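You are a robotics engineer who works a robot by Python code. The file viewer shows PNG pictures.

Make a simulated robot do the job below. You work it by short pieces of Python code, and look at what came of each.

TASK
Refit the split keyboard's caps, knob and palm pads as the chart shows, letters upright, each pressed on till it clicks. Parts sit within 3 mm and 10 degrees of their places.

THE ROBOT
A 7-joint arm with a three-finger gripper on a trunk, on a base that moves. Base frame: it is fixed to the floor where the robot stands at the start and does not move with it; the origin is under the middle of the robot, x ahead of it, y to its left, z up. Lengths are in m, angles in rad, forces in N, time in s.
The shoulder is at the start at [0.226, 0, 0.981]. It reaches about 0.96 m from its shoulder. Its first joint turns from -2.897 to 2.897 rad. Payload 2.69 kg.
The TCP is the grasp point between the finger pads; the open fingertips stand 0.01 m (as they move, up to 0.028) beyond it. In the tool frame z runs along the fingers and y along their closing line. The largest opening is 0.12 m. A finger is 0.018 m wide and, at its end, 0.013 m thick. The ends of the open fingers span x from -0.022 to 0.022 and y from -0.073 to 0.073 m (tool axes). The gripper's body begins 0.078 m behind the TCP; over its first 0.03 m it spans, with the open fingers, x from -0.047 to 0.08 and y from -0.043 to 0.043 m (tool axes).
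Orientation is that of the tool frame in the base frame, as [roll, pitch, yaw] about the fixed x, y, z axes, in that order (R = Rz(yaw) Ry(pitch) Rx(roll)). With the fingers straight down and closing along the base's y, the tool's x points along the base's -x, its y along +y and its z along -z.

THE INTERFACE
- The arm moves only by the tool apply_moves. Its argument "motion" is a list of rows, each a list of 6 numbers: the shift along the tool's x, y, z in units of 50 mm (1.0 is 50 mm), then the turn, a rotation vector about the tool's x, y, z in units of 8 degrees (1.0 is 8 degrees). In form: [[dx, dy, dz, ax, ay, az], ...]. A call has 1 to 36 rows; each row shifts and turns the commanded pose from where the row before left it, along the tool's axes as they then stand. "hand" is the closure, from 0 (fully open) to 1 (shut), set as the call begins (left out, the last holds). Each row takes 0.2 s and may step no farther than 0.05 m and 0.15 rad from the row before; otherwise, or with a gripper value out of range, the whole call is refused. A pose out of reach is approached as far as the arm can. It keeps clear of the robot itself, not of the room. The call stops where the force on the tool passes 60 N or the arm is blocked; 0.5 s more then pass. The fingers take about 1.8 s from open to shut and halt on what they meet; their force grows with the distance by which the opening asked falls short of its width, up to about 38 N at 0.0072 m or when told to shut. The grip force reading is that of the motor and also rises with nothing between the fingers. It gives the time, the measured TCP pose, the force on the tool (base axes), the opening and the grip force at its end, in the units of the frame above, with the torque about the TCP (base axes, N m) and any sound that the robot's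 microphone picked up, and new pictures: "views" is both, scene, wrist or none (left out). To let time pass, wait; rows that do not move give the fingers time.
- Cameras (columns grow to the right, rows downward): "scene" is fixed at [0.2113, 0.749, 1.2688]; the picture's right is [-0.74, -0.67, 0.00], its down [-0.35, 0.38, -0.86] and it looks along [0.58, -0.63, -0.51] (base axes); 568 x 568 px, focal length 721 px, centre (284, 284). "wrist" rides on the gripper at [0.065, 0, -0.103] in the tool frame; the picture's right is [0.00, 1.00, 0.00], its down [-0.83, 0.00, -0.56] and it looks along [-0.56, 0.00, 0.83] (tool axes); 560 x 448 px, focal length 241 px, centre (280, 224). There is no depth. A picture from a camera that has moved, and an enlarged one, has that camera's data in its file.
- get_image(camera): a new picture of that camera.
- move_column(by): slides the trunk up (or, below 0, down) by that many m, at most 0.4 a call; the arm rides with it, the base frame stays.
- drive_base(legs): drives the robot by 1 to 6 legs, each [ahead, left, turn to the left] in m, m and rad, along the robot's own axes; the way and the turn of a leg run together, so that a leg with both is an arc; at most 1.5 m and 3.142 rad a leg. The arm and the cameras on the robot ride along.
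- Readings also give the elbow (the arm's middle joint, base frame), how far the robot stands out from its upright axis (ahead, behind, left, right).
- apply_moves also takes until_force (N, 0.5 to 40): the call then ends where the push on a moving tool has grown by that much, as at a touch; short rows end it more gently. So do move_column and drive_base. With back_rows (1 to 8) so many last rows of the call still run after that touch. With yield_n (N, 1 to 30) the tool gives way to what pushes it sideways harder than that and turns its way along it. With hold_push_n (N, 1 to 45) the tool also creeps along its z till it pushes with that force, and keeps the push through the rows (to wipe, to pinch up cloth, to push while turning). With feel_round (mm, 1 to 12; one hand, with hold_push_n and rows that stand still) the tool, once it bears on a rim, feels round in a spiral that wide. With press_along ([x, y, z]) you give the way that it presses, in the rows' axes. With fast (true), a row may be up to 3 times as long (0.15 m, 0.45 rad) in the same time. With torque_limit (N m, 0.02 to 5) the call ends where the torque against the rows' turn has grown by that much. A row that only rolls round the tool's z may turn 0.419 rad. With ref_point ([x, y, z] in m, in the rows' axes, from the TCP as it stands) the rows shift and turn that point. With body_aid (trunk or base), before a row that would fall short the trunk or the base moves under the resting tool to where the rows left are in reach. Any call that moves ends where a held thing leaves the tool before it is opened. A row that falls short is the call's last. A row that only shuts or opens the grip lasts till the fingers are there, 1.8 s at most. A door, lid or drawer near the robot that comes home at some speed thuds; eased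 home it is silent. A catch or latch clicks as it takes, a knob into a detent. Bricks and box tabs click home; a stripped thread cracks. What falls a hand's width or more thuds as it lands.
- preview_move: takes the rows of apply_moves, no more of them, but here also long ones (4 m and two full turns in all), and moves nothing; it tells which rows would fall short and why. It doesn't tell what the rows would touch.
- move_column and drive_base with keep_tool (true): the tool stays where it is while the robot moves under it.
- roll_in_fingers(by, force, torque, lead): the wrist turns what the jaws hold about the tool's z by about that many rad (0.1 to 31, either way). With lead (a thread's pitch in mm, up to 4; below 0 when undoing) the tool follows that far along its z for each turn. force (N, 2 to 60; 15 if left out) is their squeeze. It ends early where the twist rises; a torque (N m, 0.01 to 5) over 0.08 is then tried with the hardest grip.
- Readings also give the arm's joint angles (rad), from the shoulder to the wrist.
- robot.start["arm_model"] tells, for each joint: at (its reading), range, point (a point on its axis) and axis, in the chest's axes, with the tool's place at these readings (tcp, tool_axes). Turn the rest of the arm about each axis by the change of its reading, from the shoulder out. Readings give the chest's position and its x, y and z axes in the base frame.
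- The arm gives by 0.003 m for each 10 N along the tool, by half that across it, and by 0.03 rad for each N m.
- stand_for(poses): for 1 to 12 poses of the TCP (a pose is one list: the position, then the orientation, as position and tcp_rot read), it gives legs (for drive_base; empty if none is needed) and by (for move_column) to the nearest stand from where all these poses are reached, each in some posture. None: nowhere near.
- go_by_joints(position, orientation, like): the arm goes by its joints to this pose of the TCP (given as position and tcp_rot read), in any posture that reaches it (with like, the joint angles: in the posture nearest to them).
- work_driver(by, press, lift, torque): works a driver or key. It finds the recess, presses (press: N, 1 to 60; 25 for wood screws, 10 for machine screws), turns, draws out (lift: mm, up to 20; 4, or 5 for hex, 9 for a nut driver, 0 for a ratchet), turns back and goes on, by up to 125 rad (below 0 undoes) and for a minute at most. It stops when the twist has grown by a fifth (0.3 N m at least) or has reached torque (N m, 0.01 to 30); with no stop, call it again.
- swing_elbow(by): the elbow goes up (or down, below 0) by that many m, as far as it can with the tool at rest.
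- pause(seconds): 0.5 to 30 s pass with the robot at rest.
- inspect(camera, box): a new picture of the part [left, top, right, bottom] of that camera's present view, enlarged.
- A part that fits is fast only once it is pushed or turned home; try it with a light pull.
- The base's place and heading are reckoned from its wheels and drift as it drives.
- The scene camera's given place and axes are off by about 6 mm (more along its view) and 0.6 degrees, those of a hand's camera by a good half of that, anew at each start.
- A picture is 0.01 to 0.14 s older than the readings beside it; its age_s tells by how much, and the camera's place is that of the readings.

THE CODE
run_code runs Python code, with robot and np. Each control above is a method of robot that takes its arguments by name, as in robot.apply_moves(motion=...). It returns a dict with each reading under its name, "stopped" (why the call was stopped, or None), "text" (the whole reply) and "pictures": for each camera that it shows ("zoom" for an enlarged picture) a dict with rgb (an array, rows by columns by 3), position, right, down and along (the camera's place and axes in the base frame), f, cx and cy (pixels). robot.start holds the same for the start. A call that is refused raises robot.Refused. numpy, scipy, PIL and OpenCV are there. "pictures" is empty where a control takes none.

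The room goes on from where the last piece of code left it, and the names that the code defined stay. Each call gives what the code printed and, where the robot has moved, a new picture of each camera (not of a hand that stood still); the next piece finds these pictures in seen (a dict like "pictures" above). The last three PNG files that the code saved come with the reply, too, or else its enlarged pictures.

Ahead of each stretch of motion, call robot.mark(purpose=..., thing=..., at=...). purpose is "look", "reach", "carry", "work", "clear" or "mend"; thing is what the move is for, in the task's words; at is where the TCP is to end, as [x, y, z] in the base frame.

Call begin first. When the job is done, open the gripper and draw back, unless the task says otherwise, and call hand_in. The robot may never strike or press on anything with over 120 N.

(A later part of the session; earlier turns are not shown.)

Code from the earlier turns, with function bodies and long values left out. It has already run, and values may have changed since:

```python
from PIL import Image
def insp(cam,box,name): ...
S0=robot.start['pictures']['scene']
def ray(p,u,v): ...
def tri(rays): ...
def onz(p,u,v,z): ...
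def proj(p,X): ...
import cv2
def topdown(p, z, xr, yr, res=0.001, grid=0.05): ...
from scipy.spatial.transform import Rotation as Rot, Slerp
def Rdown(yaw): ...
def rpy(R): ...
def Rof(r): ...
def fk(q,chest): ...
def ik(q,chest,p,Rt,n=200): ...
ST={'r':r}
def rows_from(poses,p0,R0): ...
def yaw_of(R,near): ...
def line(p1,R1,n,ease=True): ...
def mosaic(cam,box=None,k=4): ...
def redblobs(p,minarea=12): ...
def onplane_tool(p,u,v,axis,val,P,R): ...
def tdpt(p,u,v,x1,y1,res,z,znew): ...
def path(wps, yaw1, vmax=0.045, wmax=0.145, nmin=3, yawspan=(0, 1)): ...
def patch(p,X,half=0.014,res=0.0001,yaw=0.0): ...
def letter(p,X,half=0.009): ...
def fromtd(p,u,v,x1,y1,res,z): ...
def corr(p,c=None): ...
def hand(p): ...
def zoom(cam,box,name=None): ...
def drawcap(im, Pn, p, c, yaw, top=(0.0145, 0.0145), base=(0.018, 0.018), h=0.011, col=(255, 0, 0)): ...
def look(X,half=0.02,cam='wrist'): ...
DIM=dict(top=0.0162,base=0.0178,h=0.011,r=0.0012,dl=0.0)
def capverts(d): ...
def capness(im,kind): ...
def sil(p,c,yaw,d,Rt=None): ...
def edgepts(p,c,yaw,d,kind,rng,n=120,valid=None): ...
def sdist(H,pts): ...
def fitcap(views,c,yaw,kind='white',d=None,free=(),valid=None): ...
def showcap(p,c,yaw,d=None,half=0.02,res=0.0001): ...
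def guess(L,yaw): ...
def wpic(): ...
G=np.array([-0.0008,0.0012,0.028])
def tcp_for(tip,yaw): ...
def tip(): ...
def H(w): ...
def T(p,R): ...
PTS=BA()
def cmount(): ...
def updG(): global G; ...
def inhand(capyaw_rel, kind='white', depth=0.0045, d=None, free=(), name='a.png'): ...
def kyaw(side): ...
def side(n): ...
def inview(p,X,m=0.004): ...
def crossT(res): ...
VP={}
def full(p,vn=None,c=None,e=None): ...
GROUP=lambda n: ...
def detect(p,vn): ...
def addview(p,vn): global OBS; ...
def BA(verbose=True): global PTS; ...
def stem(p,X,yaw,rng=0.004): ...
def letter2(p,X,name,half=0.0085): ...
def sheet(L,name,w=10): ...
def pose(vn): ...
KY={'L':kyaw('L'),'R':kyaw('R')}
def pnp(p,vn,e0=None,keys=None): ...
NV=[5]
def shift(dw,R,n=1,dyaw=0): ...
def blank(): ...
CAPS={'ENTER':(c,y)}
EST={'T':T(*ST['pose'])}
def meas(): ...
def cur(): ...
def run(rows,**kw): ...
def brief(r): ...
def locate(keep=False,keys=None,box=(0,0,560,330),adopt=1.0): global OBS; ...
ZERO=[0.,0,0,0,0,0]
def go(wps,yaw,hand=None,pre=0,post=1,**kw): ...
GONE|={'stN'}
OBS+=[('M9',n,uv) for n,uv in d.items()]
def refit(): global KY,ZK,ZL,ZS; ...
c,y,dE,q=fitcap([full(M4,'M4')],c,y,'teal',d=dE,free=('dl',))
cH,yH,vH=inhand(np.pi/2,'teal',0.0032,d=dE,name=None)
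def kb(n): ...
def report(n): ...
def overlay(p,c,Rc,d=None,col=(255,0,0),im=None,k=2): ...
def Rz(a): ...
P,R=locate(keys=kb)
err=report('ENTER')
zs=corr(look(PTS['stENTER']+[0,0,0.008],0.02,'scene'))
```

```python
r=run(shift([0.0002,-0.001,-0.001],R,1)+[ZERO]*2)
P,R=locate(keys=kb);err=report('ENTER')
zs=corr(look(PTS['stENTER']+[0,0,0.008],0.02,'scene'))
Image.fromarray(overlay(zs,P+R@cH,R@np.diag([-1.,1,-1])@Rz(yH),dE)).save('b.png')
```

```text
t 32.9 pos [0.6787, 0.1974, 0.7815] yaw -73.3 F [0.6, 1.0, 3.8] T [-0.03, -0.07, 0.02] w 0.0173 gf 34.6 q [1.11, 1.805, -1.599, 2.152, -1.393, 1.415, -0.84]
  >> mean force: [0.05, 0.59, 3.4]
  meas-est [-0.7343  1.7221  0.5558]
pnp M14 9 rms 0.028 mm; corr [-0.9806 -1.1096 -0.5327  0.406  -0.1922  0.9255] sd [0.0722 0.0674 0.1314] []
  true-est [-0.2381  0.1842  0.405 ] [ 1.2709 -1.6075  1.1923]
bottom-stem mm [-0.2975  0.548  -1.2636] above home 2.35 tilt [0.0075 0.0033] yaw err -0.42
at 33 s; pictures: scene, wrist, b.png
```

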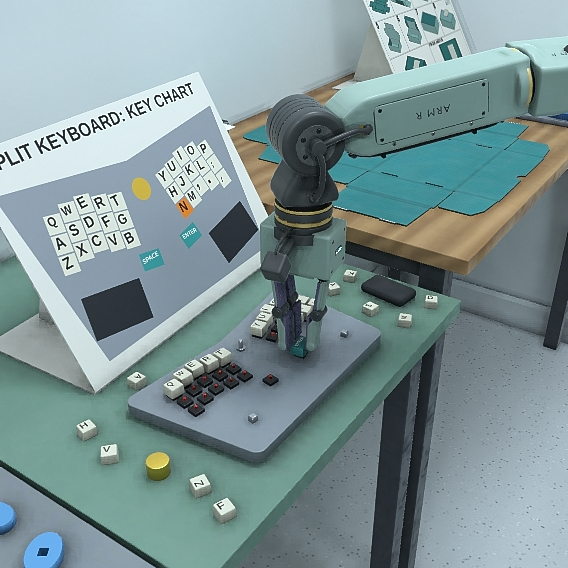

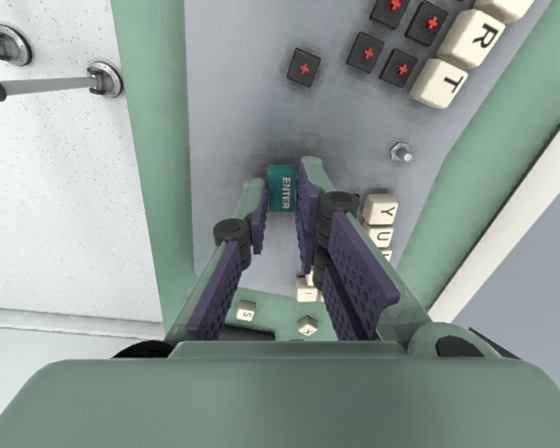

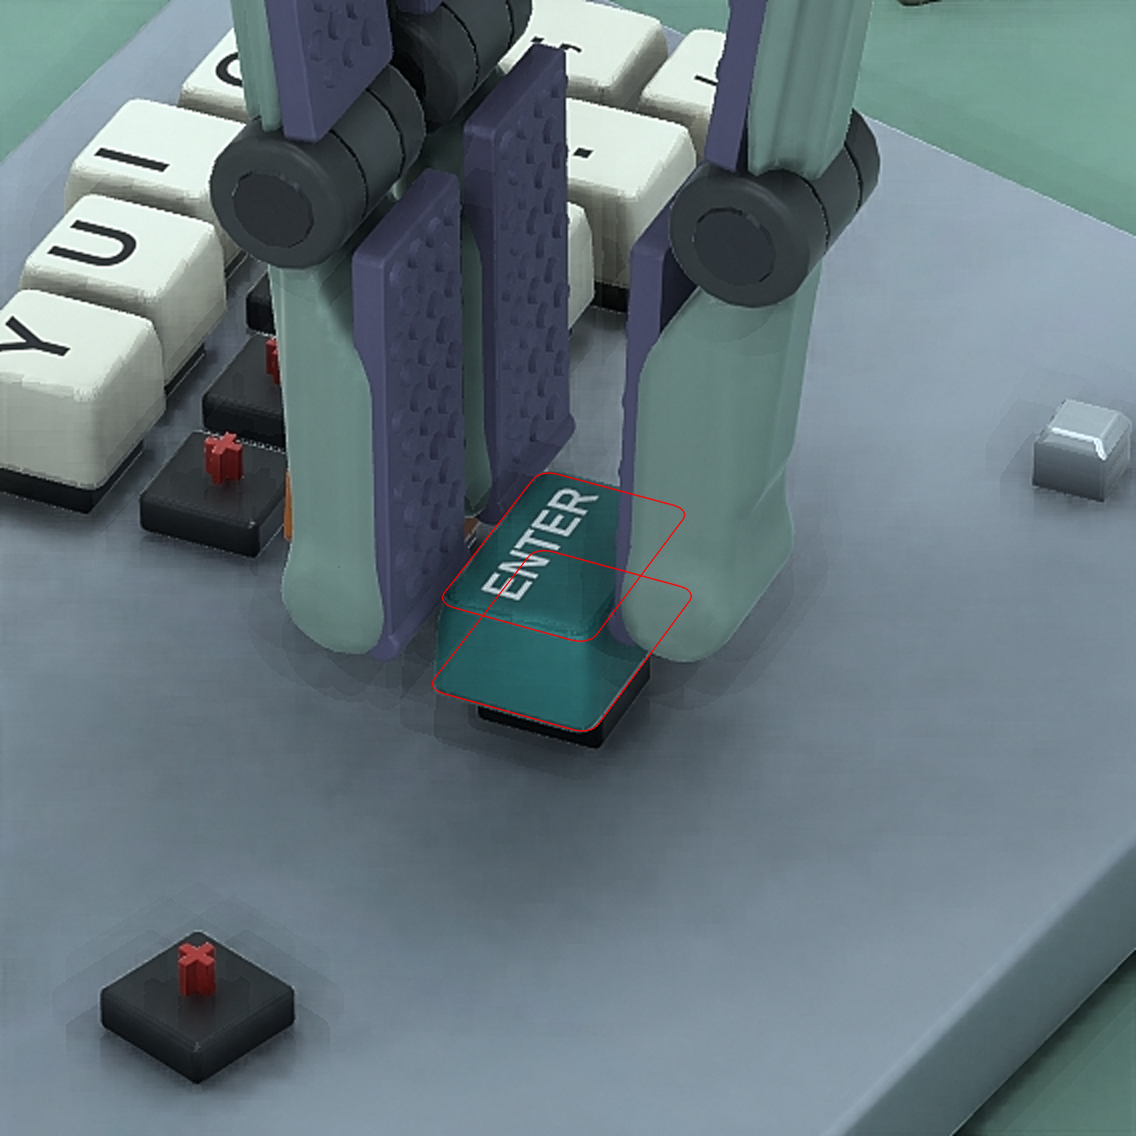

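```python
r=run([ZERO]+shift([0,0,0.006],R,1),hand=H(0.023))
P,R=locate(keys=kb);print('tip',P+R@G)
zs=corr(look(PTS['stENTER']+[0,0,0.008],0.02,'scene'))
cS=PTS['stENTER'].copy();cS[2]=ZK
Image.fromarray(overlay(zs,cS,Rz(KY['R']),dE)).save('b.png')
v=full(look(cS),None,None,VP['M%d'%NV[0]])
Image.fromarray(overlay(v,cS,Rz(KY['R']),dE)).save('a.png')
```

```text
t 34.0 pos [0.68, 0.199, 0.7876] yaw -73.3 F [0.1, -0.3, 0.0] T [0.03, 0.0, -0.01] w 0.0232 gf 0.0 q [1.114, 1.812, -1.585, 2.154, -1.381, 1.422, -0.841]
  meas-est [-0.6864  2.3289  0.5572]
pnp M15 9 rms 0.039 mm; corr [ 0.1352 -1.1427 -1.6643  0.2115 -0.2364  1.1578] sd [0.0809 0.0738 0.1351] []
  true-est [-0.5648 -0.0511 -0.4188] [-1.2616 -2.4012 -0.1504]
tip [0.6795 0.1973 0.7581]
at 34 s; pictures: scene, wrist, b.png, a.png
```

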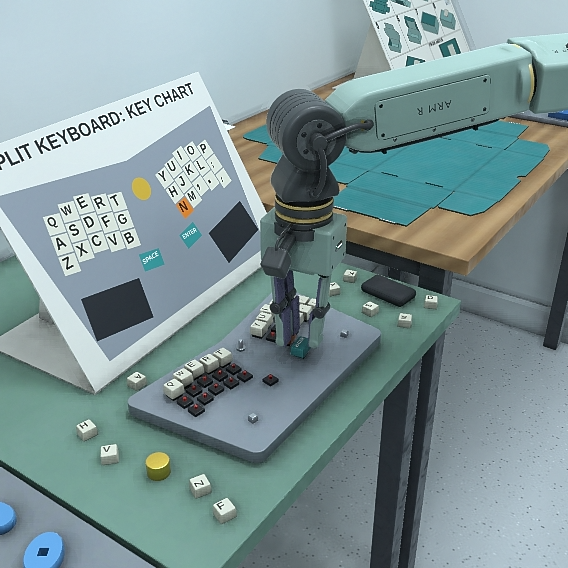

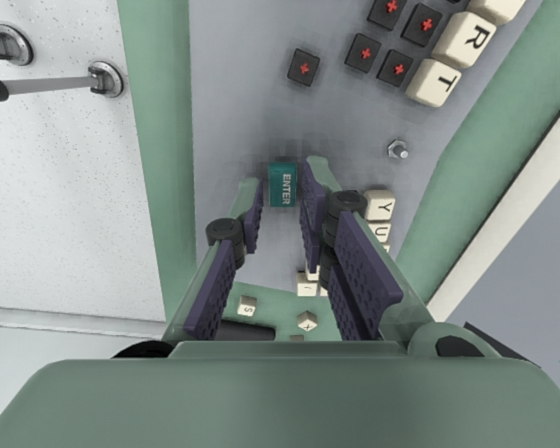

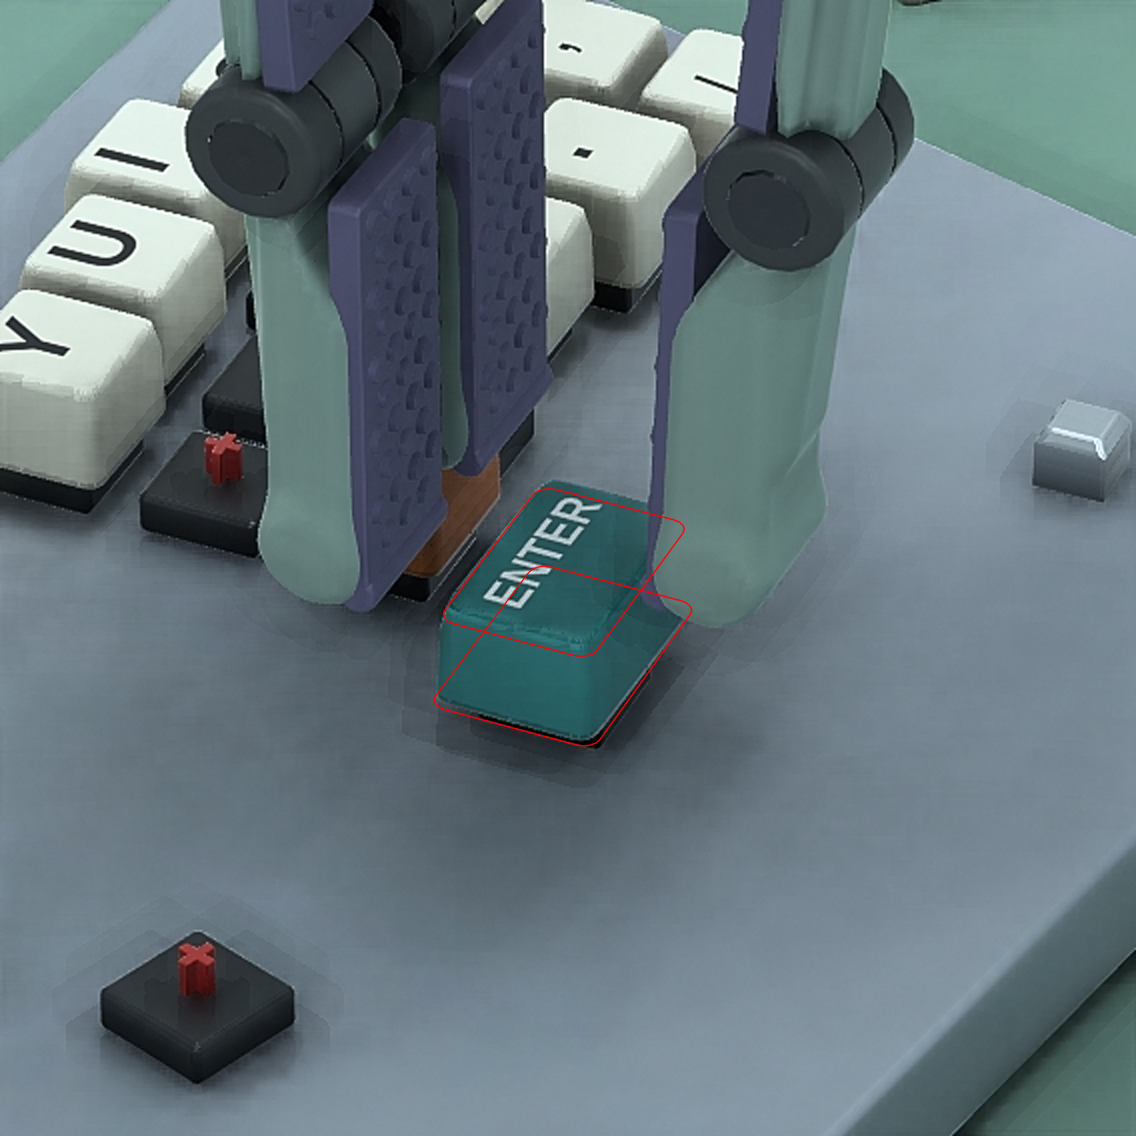

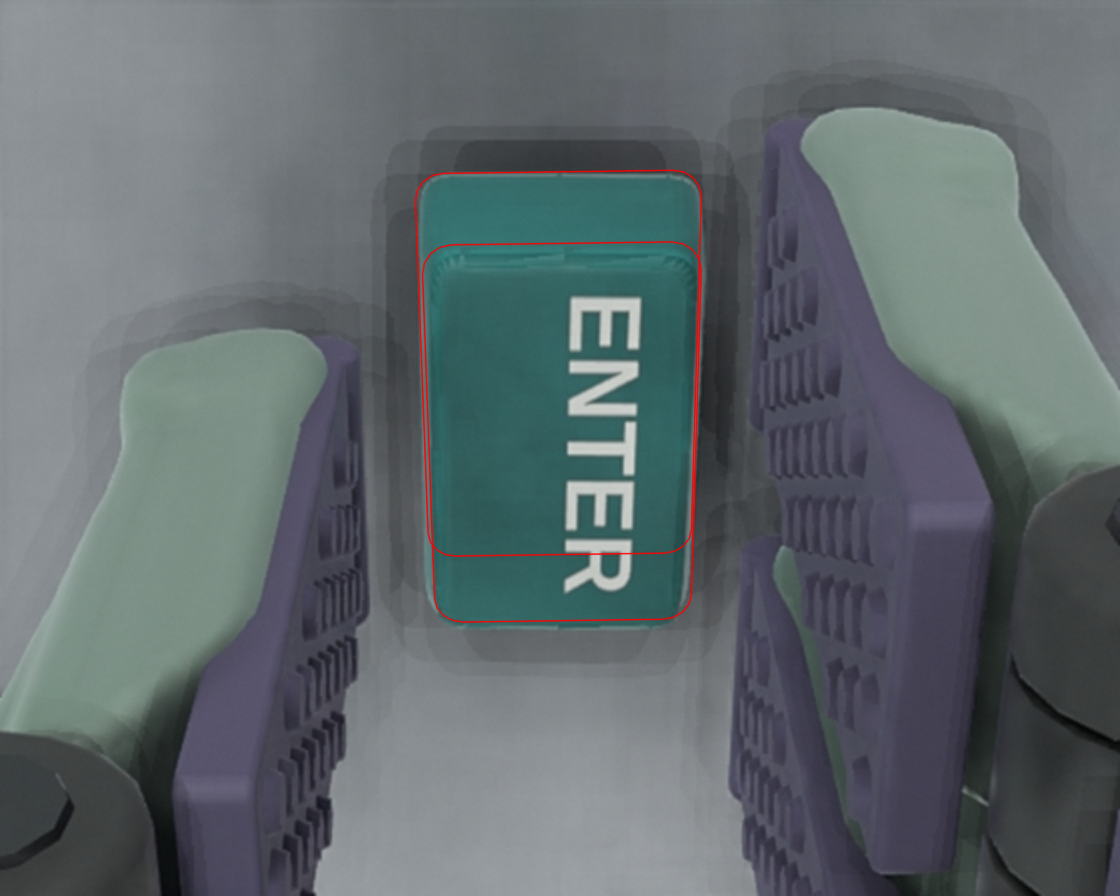

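```python
r=run([ZERO]+shift([0,0,-0.002],R,1)+shift([0,0,-0.006],R,4),hand=H(0.003),until_force=6)
P,R=locate(keys=kb);print('tip',P+R@G,ZK)
zs=corr(look(PTS['stENTER']+[0,0,0.008],0.02,'scene'))
Image.fromarray(overlay(zs,cS,Rz(KY['R']),dE)).save('b.png')
```

```text
t 36.0 pos [0.6807, 0.1984, 0.7809] yaw -73.3 F [-0.8, -1.3, 1.9] T [-0.01, 0.0, -0.01] w 0.0011 gf 0.6 q [1.107, 1.805, -1.6, 2.152, -1.396, 1.414, -0.838]
  >> heard: snap
  meas-est [1.0414 2.0042 2.2237]
pnp M16 10 rms 0.032 mm; corr [-0.7717 -0.4485 -1.4345  0.4853  0.3237  0.3337] sd [0.0715 0.0724 0.153 ] []
  true-est [0.7192 0.5426 1.4254] [ 0.5501 -0.0678  0.168 ]
tip [0.6802 0.1979 0.7515] 0.7533664055970214
at 36 s; pictures: scene, wrist, b.png
```

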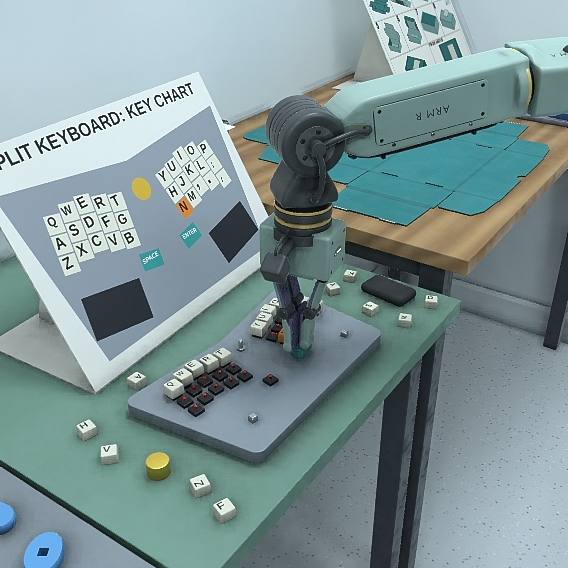

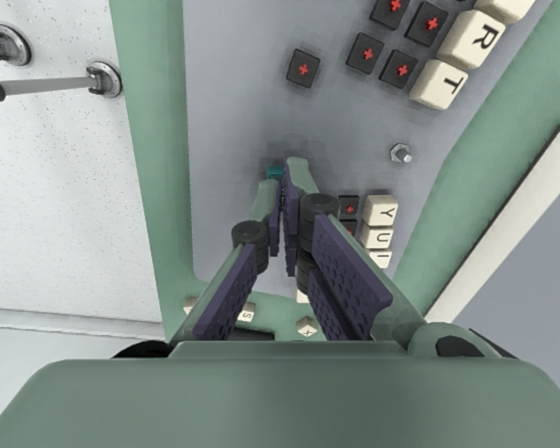

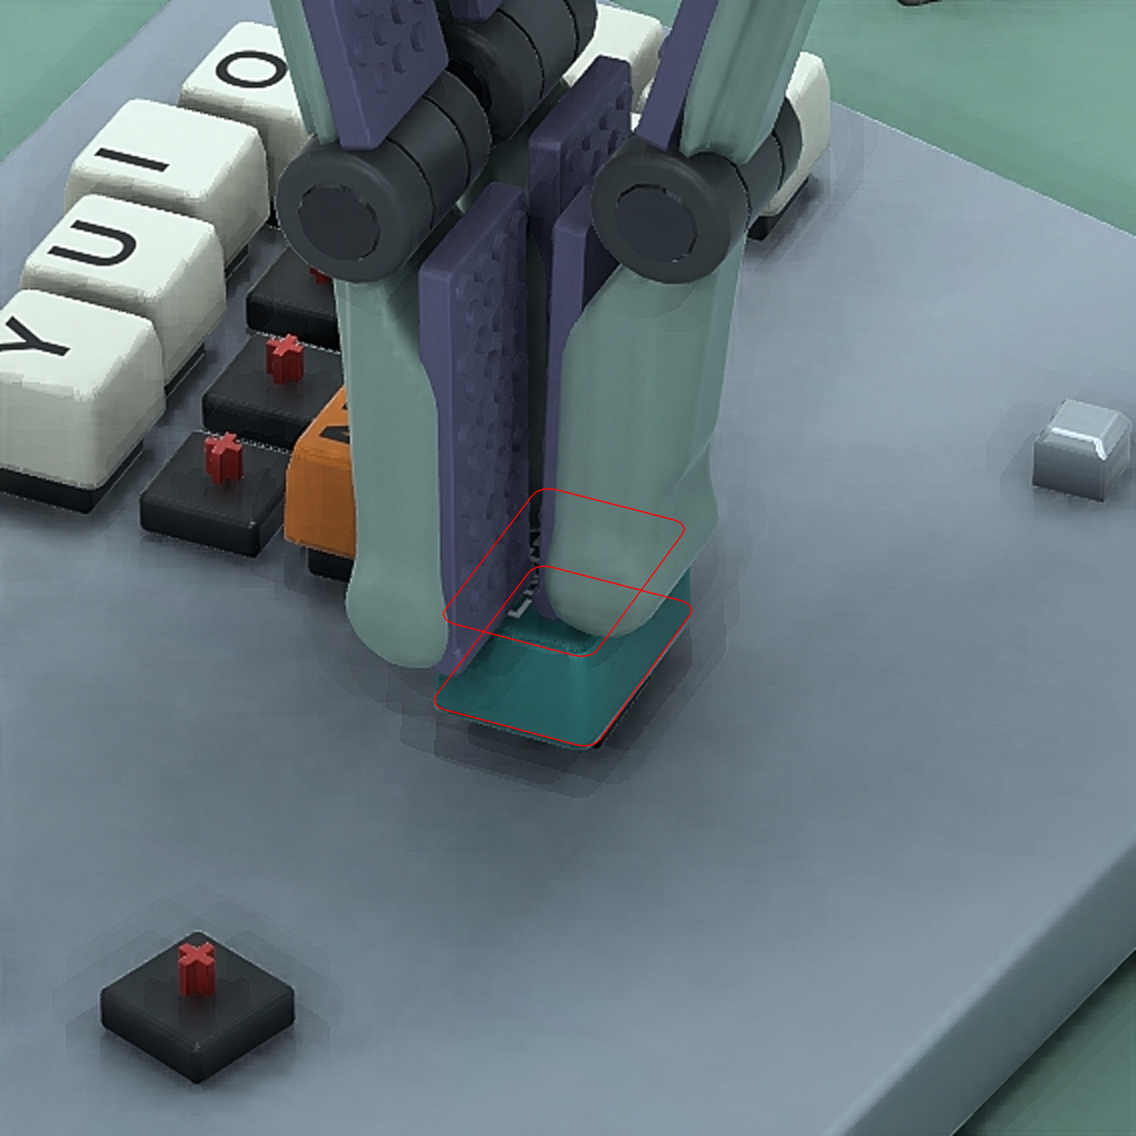

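```python
GONE|={'stENTER'}
robot.mark(purpose="clear",thing="ENTER cap",at=list(P+[0,0,0.012]))
EST['T'][2,3]-=0.0006
r=run(shift([0,0,0.012],R,1))
t0=tip()
robot.mark(purpose="look",thing="missing caps and palm pad",at=[0.76,0.45,0.92])
r=go([t0+[0.004,0.02,0.04],[0.76,0.45,0.89]],CAPS['H'][1],hand=H(0.026),post=0)
Mx=mosaic('wrist',[0,0,560,345],k=3)
Image.fromarray(Mx['rgb'][:1050][::-1,::-1]).save('a.png')
```

```text
t 36.6 pos [0.6793, 0.1986, 0.7916] yaw -73.2 F [0.4, -0.6, 0.3] T [-0.01, 0.03, 0.02] w 0.0016 gf 0.0 q [1.112, 1.815, -1.578, 2.15, -1.374, 1.426, -0.843]
  meas-est [-0.3497  2.2382 -0.7718]
t 39.1 pos [0.7573, 0.4496, 0.9178] yaw -6.5 F [-0.8, 0.0, -0.3] T [0.0, -0.04, 0.02] w 0.0256 gf 0.0 q [0.346, 1.885, -1.449, 1.543, -1.255, 1.702, -1.796]
  meas-est [-3.4612 -0.4012 -1.4063]
  rows 10
at 39 s; pictures: scene, wrist, a.png
```

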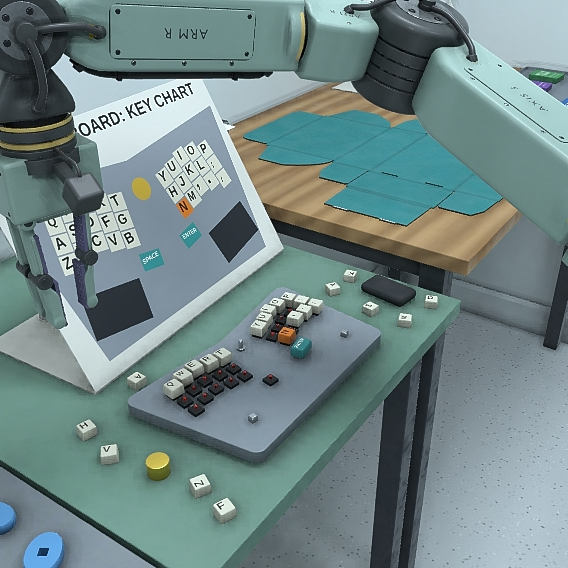

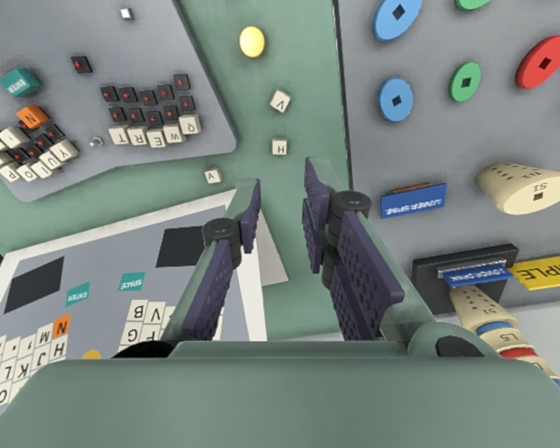

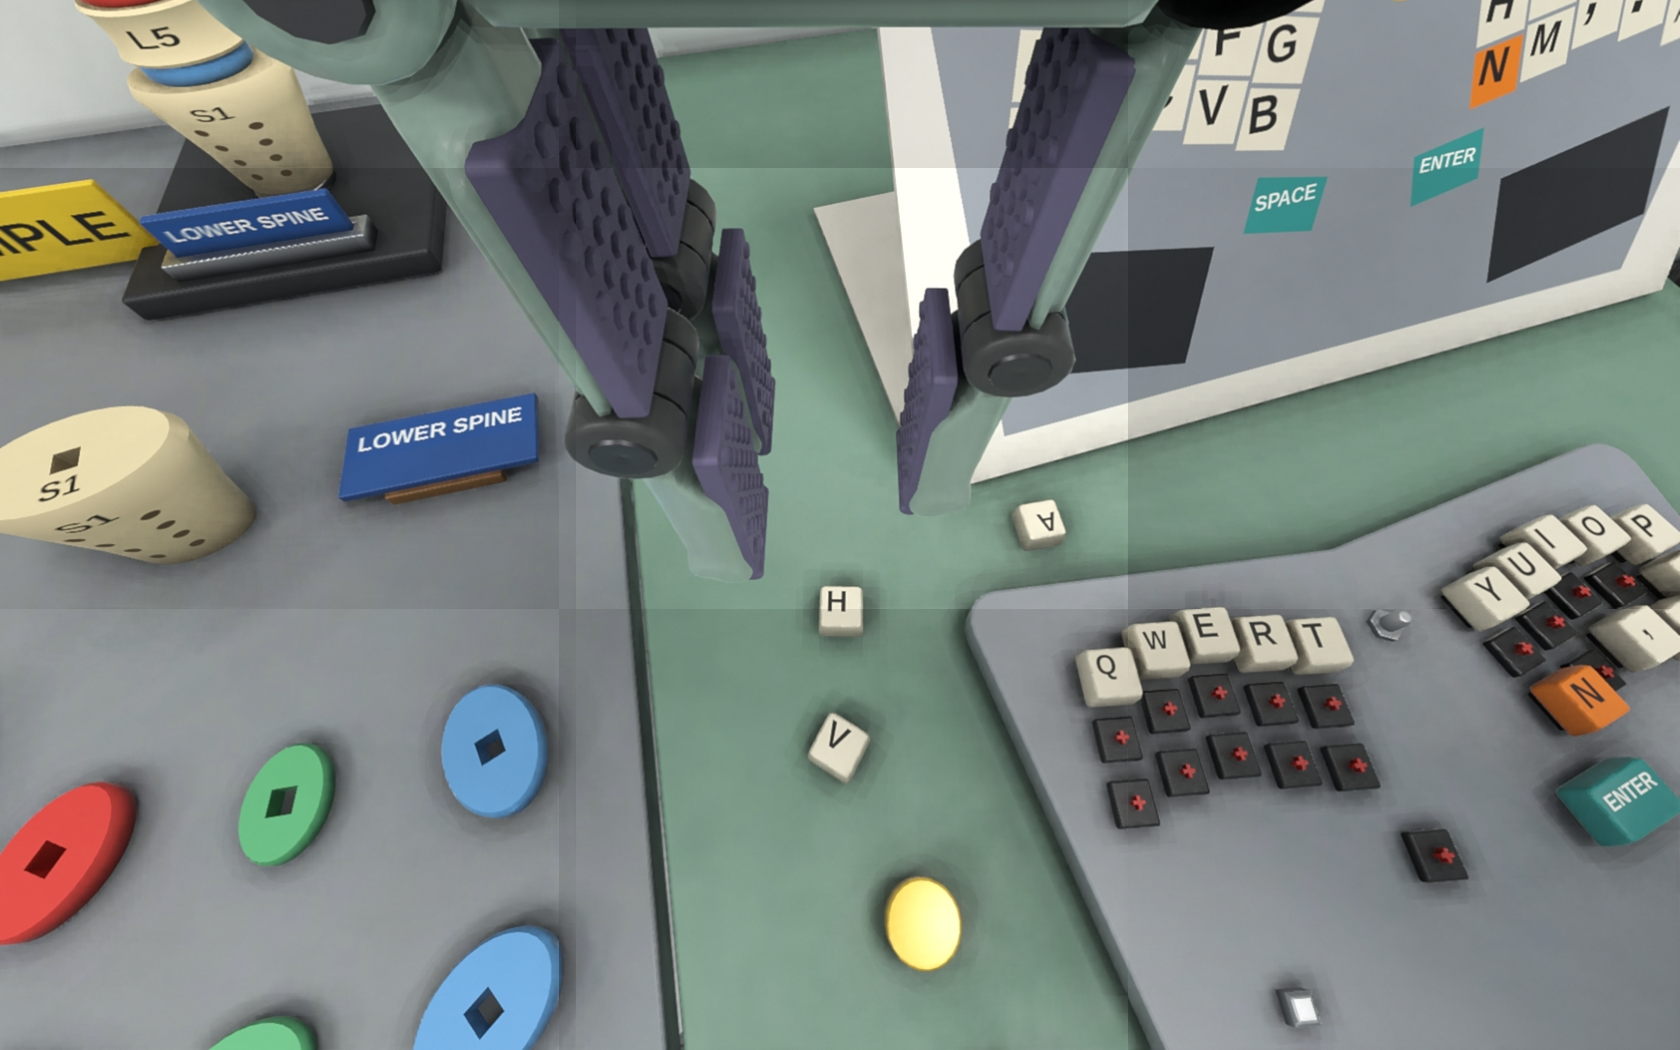

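```python
z=zoom('scene',[205,105,255,155],'a.png')
s=corr(dict(S0,cam='scene'))
for zz in (0.72,0.76,0.8,0.85):print(onz(s,235,127,zz),onz(s,228,122,zz))
print(onz(s,468,265,0.72),onz(s,468,265,0.76),onz(s,232,123,0.74))
z=zoom('wrist',[240,250,380,362],'b.png')
```

```text
[ 1.3941 -0.3896  0.72  ] [ 1.4328 -0.4044  0.72  ]
[ 1.3069 -0.3061  0.76  ] [ 1.3427 -0.3198  0.76  ]
[ 1.2196 -0.2227  0.8   ] [ 1.2526 -0.2352  0.8   ]
[ 1.1106 -0.1183  0.85  ] [ 1.14   -0.1296  0.85  ]
[ 0.656  -0.1657  0.72  ] [ 0.6233 -0.0988  0.76  ] [ 1.3758 -0.3631  0.74  ]
at 39 s; pictures: a.png, b.png
```

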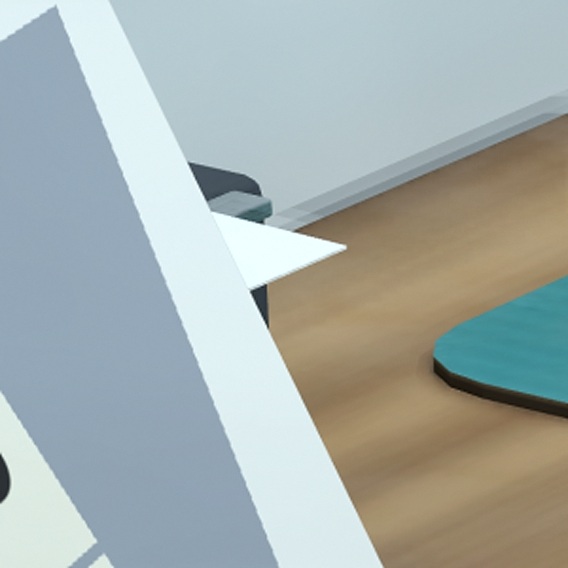

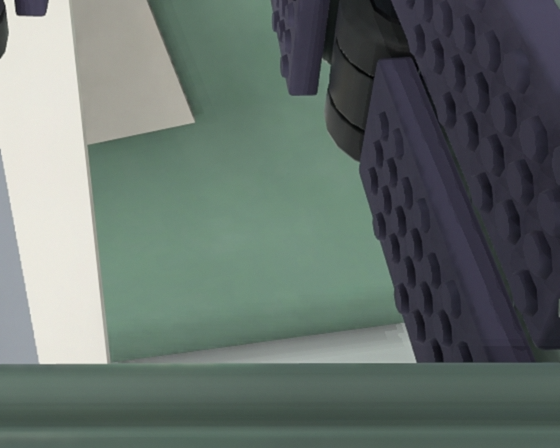

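```python
d=pnp(Mx,'Mx');OBS+=[('Mx',n,uv) for n,uv in d.items()];print(list(d))
BA();NEW=set();refit()
P,R=pose('Mx');print((P-EST['T'][:3,3])*1000);EST['T']=T(P,R)
def gyaw(n,k,lo=-300,hi=40,near=None):
    # grasp yaw: cap yaw plus k quarter turns, wrapped near a given yaw (degrees)
    y=np.degrees(CAPS[n][1])+90*k;near=np.degrees(ST['yaw']) if near is None else near
    return np.radians(y+360*np.round((near-y)/360))
J={}
def hover(n,yG,via,**kw):
    c,y=CAPS[n];J.clear();J.update(n=n,yG=yG,rel=(y-yG+np.pi)%(2*np.pi)-np.pi)
    robot.mark(purpose="reach",thing=n+" cap",at=list(tcp_for(c-[0,0,0.0032],yG)))
    go(list(via)+[c+[0,0,0.009]],yG,**kw)
    return seecap()
def seecap(name='a.png'):
    n=J['n'];c,y=CAPS[n]
    P,R=locate(box=(0,0,560,345))
    v=full(look(c),None,None,VP['M%d'%NV[0]])
    c2,y2,_,q=fitcap([v],c,y);c2,y2,_,q=fitcap([v],c2,y2);c3,_,_,_=fitcap([v],c2,y2,free=('z',))
    J['off']=R.T@(c2-P)-G;J['c']=c2;J['dyaw']=(y2-J['rel']-yaw_of(R,ST['yaw'])+np.pi)%(2*np.pi)-np.pi
    print('cap moved',(c2-c)*1000,round(np.degrees(y2-y),1),q,'free z',round((c3[2]-c2[2])*1000,2),'| rel to tips',J['off']*1000,'dyaw',round(np.degrees(J['dyaw']),2),list(ST['det']))
    Image.fromarray(showcap(v,c2,y2,None,0.025,0.0001)).save(name)
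hover('H',gyaw('H',0),[],vmax=0.035)
```

```text
pnp Mx 28 rms 0.067 mm; corr [-0.7799  0.518  -0.624  -0.7772 -0.1316  1.2941] sd [0.1634 0.0589 0.1473] []
['LA', 'LE', 'LH', 'LO', 'LP', 'LQ', 'LR', 'LT', 'LU', 'LW', 'LY', 'stA', 'stB', 'stC', 'stD', 'stF', 'stG', 'stH', 'stJ', 'stK', 'stL', 'stS', 'stSPACE', 'stV', 'stX', 'stZ', 'K_I', 'LV']
w [-1.2515 -0.3235 -1.3833 -0.5253  2.9862  1.1104] +- [0.3917 1.6502 2.4231 1.1264 1.3814 1.6514]
s [ 3.6338  1.7696 12.6545  5.2589 -0.3763  4.7074] z [0.7455 0.7536 0.7303] G [ 0.2685  0.145  28.8282]
M3 3 0.16 [ 0.1192 -0.0594  0.1316 -0.1383 -0.1638 -0.6107] []
M4 3 0.25 [-0.1786 -0.52    0.4759 -0.2708  0.4788  0.4192] []
M9 8 0.31 [ 0.0238  0.0648  0.422  -0.3634  0.9212 -0.7161] []
M5 12 0.21 [ 0.6454 -0.0089 -0.9311 -0.8698  0.3589 -0.8063] []
M11 9 0.22 [-0.4539  0.576   0.1759  0.5307  0.1454  0.5459] []
Mx 28 0.33 [-0.2148  0.0796 -0.5838 -0.562  -0.2196  0.8902] []
X [0.7618 0.034  0.7303] -115.2 (240, 0.91) letter off [1.9047 2.0633 0.    ]
K [ 0.7659 -0.0125  0.7303] 110.8 (240, 0.79) letter off [1.7118 2.6086 0.    ]
S [0.6899 0.0409 0.7303] -0.5 (120, 0.5) letter off [1.7173 2.0493 0.    ]
A [0.8029 0.3543 0.7303] 184.3 (120, 0.31) letter off [1.5258 1.8057 0.    ]
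H [0.7752 0.4438 0.7303] -6.8 (120, 0.72) letter off [1.9288 1.8875 0.    ]
M [0.6383 0.033  0.7303] 26.8 (120, 0.79) letter off [1.932  1.8407 0.    ]
D [ 0.6374 -0.0304  0.7303] -62.3 (120, 0.94) letter off [1.734 2.047 0.   ]
V [0.7259 0.4499 0.7303] -36.4 (120, 0.77) letter off [2.2309 2.0895 0.    ]
Z [0.6228 0.4162 0.7303] 70.5 (120, 0.52) letter off [1.621  2.3731 0.    ]
F [0.5821 0.4217 0.7303] -13.1 (120, 0.53) letter off [2.6849 2.9967 0.    ]
[-3.2024 -2.1402 -1.9828]
t 40.6 pos [0.7786, 0.4466, 0.7667] yaw -7.0 F [0.1, 0.8, 0.4] T [0.0, 0.04, 0.01] w 0.0256 gf 0.1 q [0.342, 1.691, -1.641, 1.58, -1.449, 1.504, -1.792]
  meas-est [ 2.9389  3.8098 -1.7955]
  rows 7
pnp M17 8 rms 0.051 mm; corr [-1.2264 -0.8906 -0.6021  0.0727 -0.1031 -0.2377] sd [0.1024 0.0803 0.1463] []
  true-est [ 2.482   2.1121 -2.4069] [-0.7083  4.953  -4.1074]
cap moved [-0.0961  0.1659  0.    ] 0.0 (120, 0.68) free z -0.43 | rel to tips [ 2.1494 -2.2027  6.6079] dyaw 0.26 ['LA', 'LE', 'LH', 'LQ', 'LW', 'stA', 'stS', 'stZ']
at 41 s; pictures: scene, wrist, a.png
```

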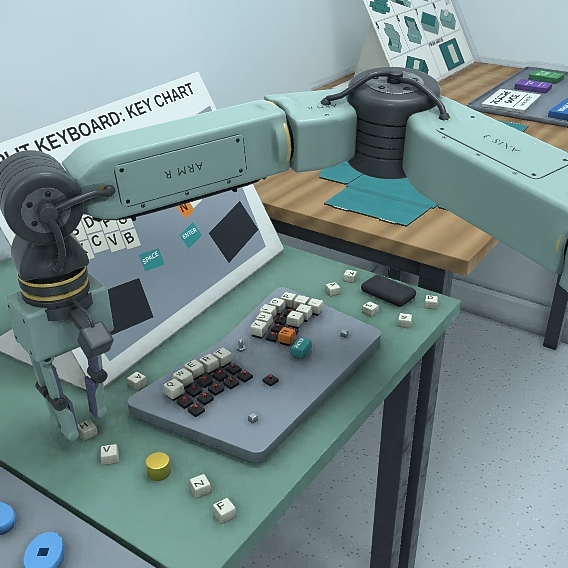

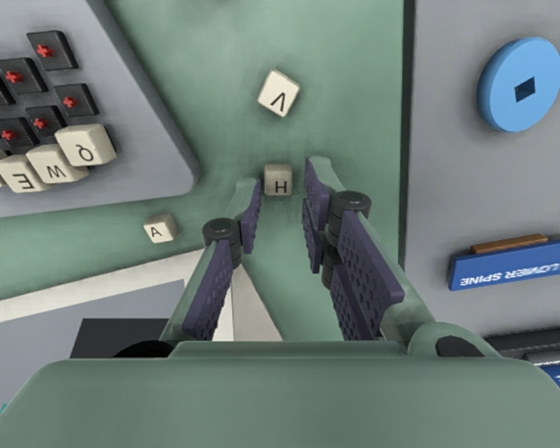

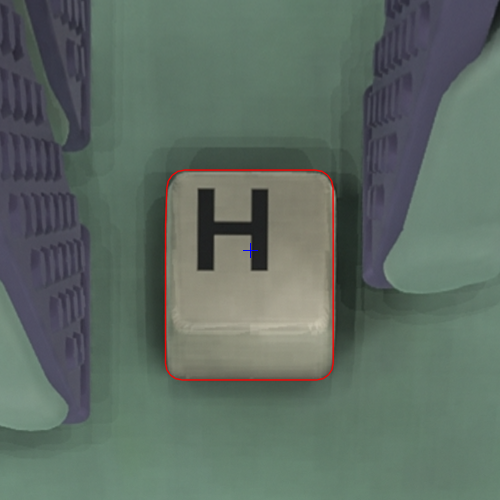

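```python
def down(depth=0.0032,gain=0.9,xb=0.0):
    P,R=ST['pose'];o=J['off']
    d=np.array([(o[0]-xb)*gain,o[1]*gain,o[2]+depth])
    a=-J['dyaw']/np.radians(8)
    run([list(np.array([d[0]*0.8,d[1]*0.8,d[2]*0.45])/0.05)+[0,0,a],list(np.array([d[0]*0.2,d[1]*0.2,d[2]*0.55])/0.05)+[0,0,0],ZERO])
    seecap();o=J['off']
    return abs(o[0]-xb)<0.0013 and abs(o[1])<0.003 and abs(-o[2]-depth)<0.0008
def grip():
    global cH,yH
    dep=-J['off'][2];n=J['n']
    r=run([ZERO],hand=H(0.009));GONE.add('L'+n)
    cH,yH,_=inhand(J['rel'],'white',dep);inhand(J['rel'],'white',dep,free=('z',),name=None);J['dep']=dep
    return 0.0162<r['grip_width']<0.0185
ok=down()
if ok:print(grip())
```

```text
t 41.4 pos [0.7761, 0.4451, 0.7581] yaw -7.0 F [0.1, 0.0, 0.3] T [0.0, -0.03, 0.01] w 0.0256 gf 0.1 q [0.349, 1.681, -1.651, 1.593, -1.459, 1.492, -1.785]
  meas-est [-0.0177  1.6936  1.7008]
pnp M18 7 rms 0.05 mm; corr [-0.7705 -0.6858 -0.3378  0.0126  0.5082 -1.0028] sd [0.0974 0.0804 0.1411] []
  true-est [-0.2032 -0.0425  1.2475] [-1.0807 -0.6395 -5.0413]
cap moved [-0.1497 -0.0674  0.    ] -0.5 (120, 0.53) free z -0.59 | rel to tips [ 0.0591 -0.3619 -1.9531] dyaw -0.27 ['LA', 'LH', 'LQ', 'LW', 'stA', 'stS', 'stZ']
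at 41 s; pictures: scene, wrist, a.png
```

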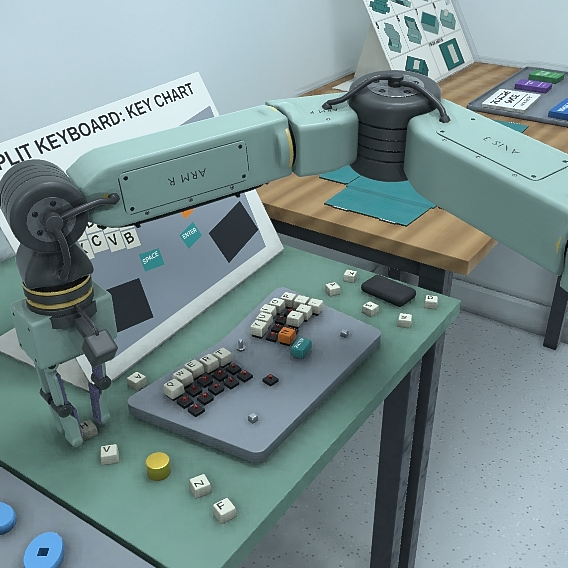

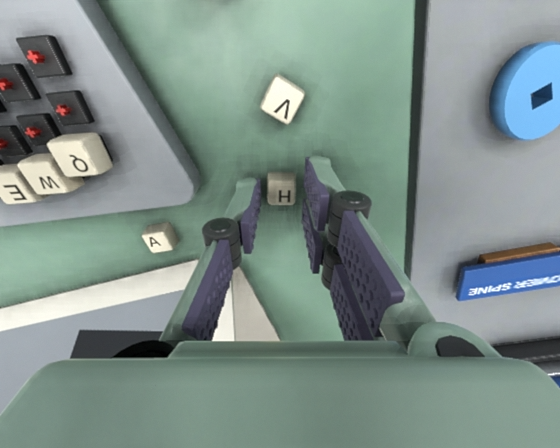

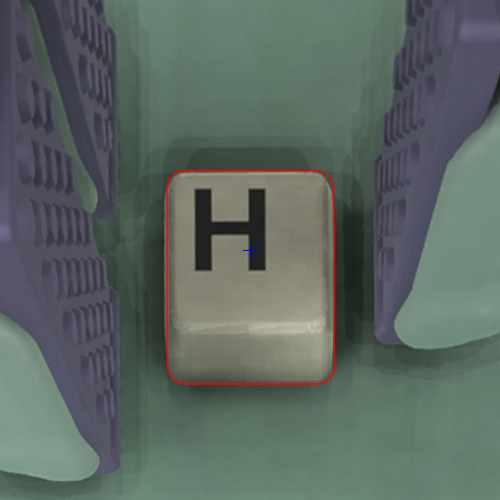

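```python
r=run([[0,0,0.0025/0.05,0,0,0]])
seecap();print(grip())
```

```text
t 41.9 pos [0.7765, 0.4454, 0.7552] yaw -7.1 F [-1.3, 1.0, 0.0] T [0.0, 0.04, 0.0] w 0.0256 gf 0.0 q [0.347, 1.677, -1.655, 1.592, -1.463, 1.489, -1.787]
  meas-est [0.5186 2.0625 0.2382]
pnp M19 7 rms 0.049 mm; corr [-0.5037 -0.7222 -0.2734 -0.1768  0.2472  0.6361] sd [0.095  0.0788 0.1404] []
  true-est [0.5221 0.3118 0.0342] [ 0.3075  0.1489 -0.0445]
cap moved [-0.104  -0.0766  0.    ] -0.7 (120, 0.56) free z -0.21 | rel to tips [ 0.4877 -0.746  -4.4163] dyaw -0.47 ['LA', 'LH', 'LQ', 'LW', 'stA', 'stS', 'stZ']
t 42.9 pos [0.7765, 0.4453, 0.7552] yaw -6.6 F [-0.3, 0.0, -0.6] T [0.04, 0.01, -0.02] w 0.0177 gf 36.3 q [0.347, 1.677, -1.655, 1.592, -1.463, 1.489, -1.796]
  >> mean force: [-0.31, -0.15, 0.0]
  meas-est [ 0.1748  2.4008 -0.1001]
in hand [ 0.6054 -0.2392 -4.4163] yaw 0.88 (120, 0.94)
in hand [ 0.0189 -0.19   -3.1526] yaw 0.34 (120, 0.3)
True
at 43 s; pictures: scene, wrist, a.png
```

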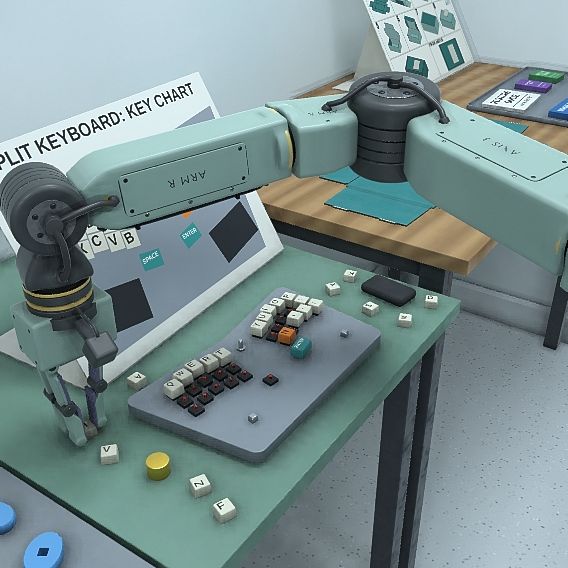

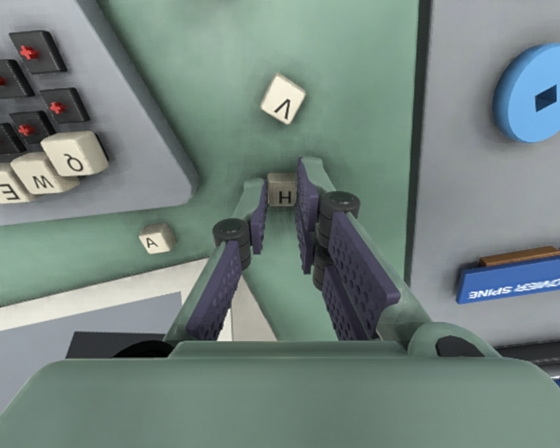

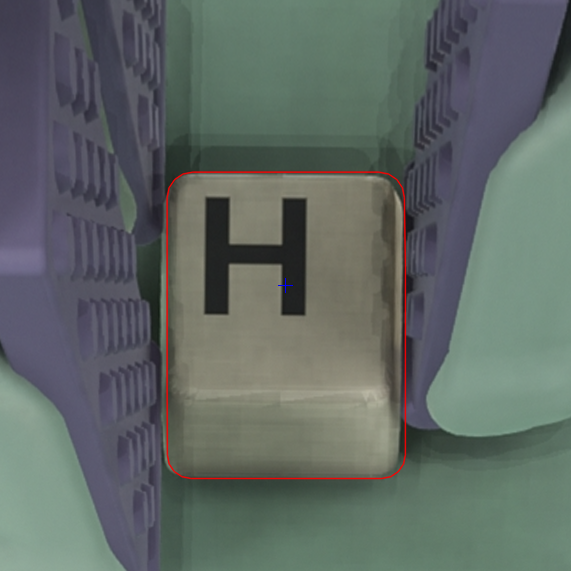

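```python
def carry(kq=None,near=None,h=0.0045,zc=0.785,**kw):
    n=J['n'];y=np.degrees(KY[side(n)]-yH);near=np.degrees(ST['yaw']) if near is None else near
    yP=np.radians(y+360*np.round((near-y)/360));J['yP']=yP
    tp=PTS['st'+n]+[0,0,DIM['h']+h]-Rdown(yP)@(cH-G);t0=tip()
    u=(tp-t0)*[1,1,0];L=np.linalg.norm(u);u/=L
    robot.mark(purpose="carry",thing=n+" cap",at=list(tcp_for(tp-[0,0,h+0.0036],yP)))
    a=t0+u*0.002+[0,0,0.024];b=t0+u*min(0.04,0.3*L);b[2]=zc;c=tp-u*0.012;c[2]=zc-0.003
    kw.setdefault('yawspan',(0.1,0.9))
    go([a,b,c,tp],yP,**kw)
    return check()
def check(keep=False,pic=True):
    global P,R,err
    n=J['n'];P,R=locate(keys=kb,keep=keep,box=(0,0,560,345));err=report(n)
    if pic:
        zs=corr(look(PTS['st'+n]+[0,0,0.008],0.022,'scene'))
        Image.fromarray(overlay(zs,P+R@cH,R@np.diag([-1.,1,-1])@Rz(yH),k=1)).save('b.png')
    return err
carry(near=0)
inhand(J['rel'],'white',J['dep'])
```

```text
t 45.7 pos [0.7322, 0.1967, 0.7886] yaw 17.3 F [-0.7, 2.8, 7.6] T [0.05, -0.06, 0.0] w 0.0177 gf 36.6 q [1.016, 1.689, -1.539, 1.967, -1.449, 1.55, -2.496]
  meas-est [1.3579 1.0922 2.5627]
  rows 13
pnp M20 25 rms 0.052 mm; corr [ 0.8418  0.2314 -0.0111 -0.8404  0.6255  0.3825] sd [0.0596 0.0427 0.0583] []
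  true-est [2.3661 0.0038 3.0758] [ 4.6293 -3.2521 10.4077]
bottom-stem mm [2.4863 0.1631 7.5722] above home 11.20 tilt [0.0032 0.0046] yaw err 0.60
in hand [ 0.6565  0.268  -4.4163] yaw 2.14 (97, 2.33)
at 46 s; pictures: scene, wrist, b.png, a.png
```

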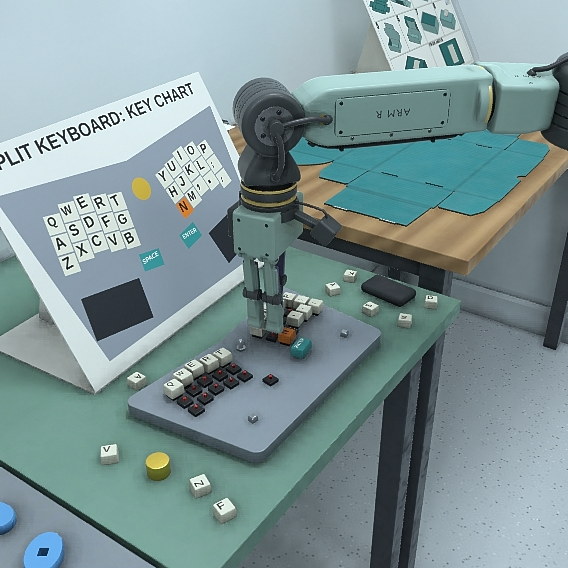

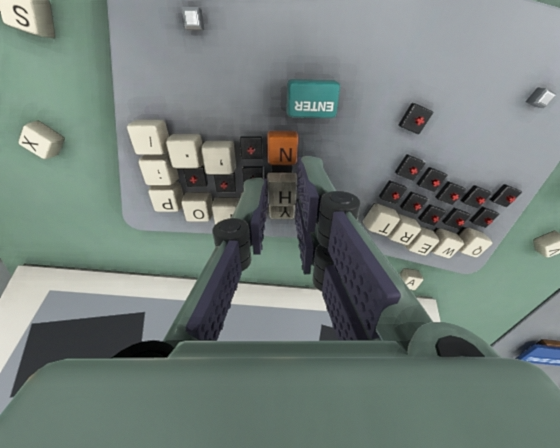

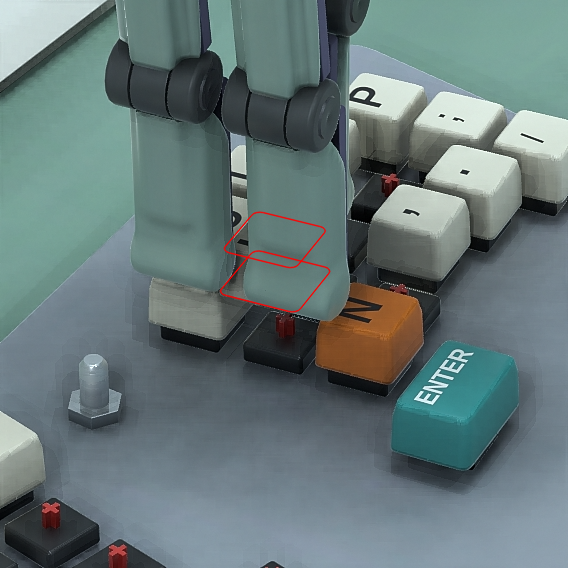

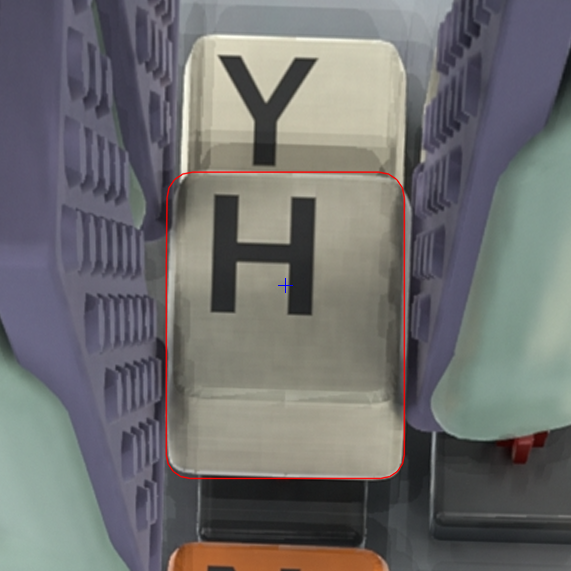

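```python
robot.mark(purpose="mend",thing="H cap",at=list(P-[err[0],err[1],-0.001]))
r=run(shift([-err[0]*0.3,-err[1]*0.3,0.0035],R,1)+shift([-err[0]*0.55,-err[1]*0.55-0.0002,0],R,1,-np.radians(0.8))+[ZERO])
check(keep=True)
```

```text
t 46.4 pos [0.7297, 0.1949, 0.7901] yaw 16.1 F [0.8, -0.2, -0.8] T [-0.01, -0.03, 0.01] w 0.0177 gf 36.8 q [1.023, 1.693, -1.536, 1.976, -1.445, 1.552, -2.471]
  meas-est [-0.8794  0.4357 -2.8338]
pnp M21 25 rms 0.045 mm; corr [ 0.1192 -0.7679 -0.1559  0.2571  0.1358  0.6681] sd [0.0607 0.0432 0.0586] []
  true-est [-0.0782 -0.8435 -2.7863] [-0.4894  1.232  -7.0246]
bottom-stem mm [ 0.2442 -1.0204  8.2869] above home 11.91 tilt [0.002  0.0041] yaw err -0.61
at 46 s; pictures: scene, wrist, b.png
```

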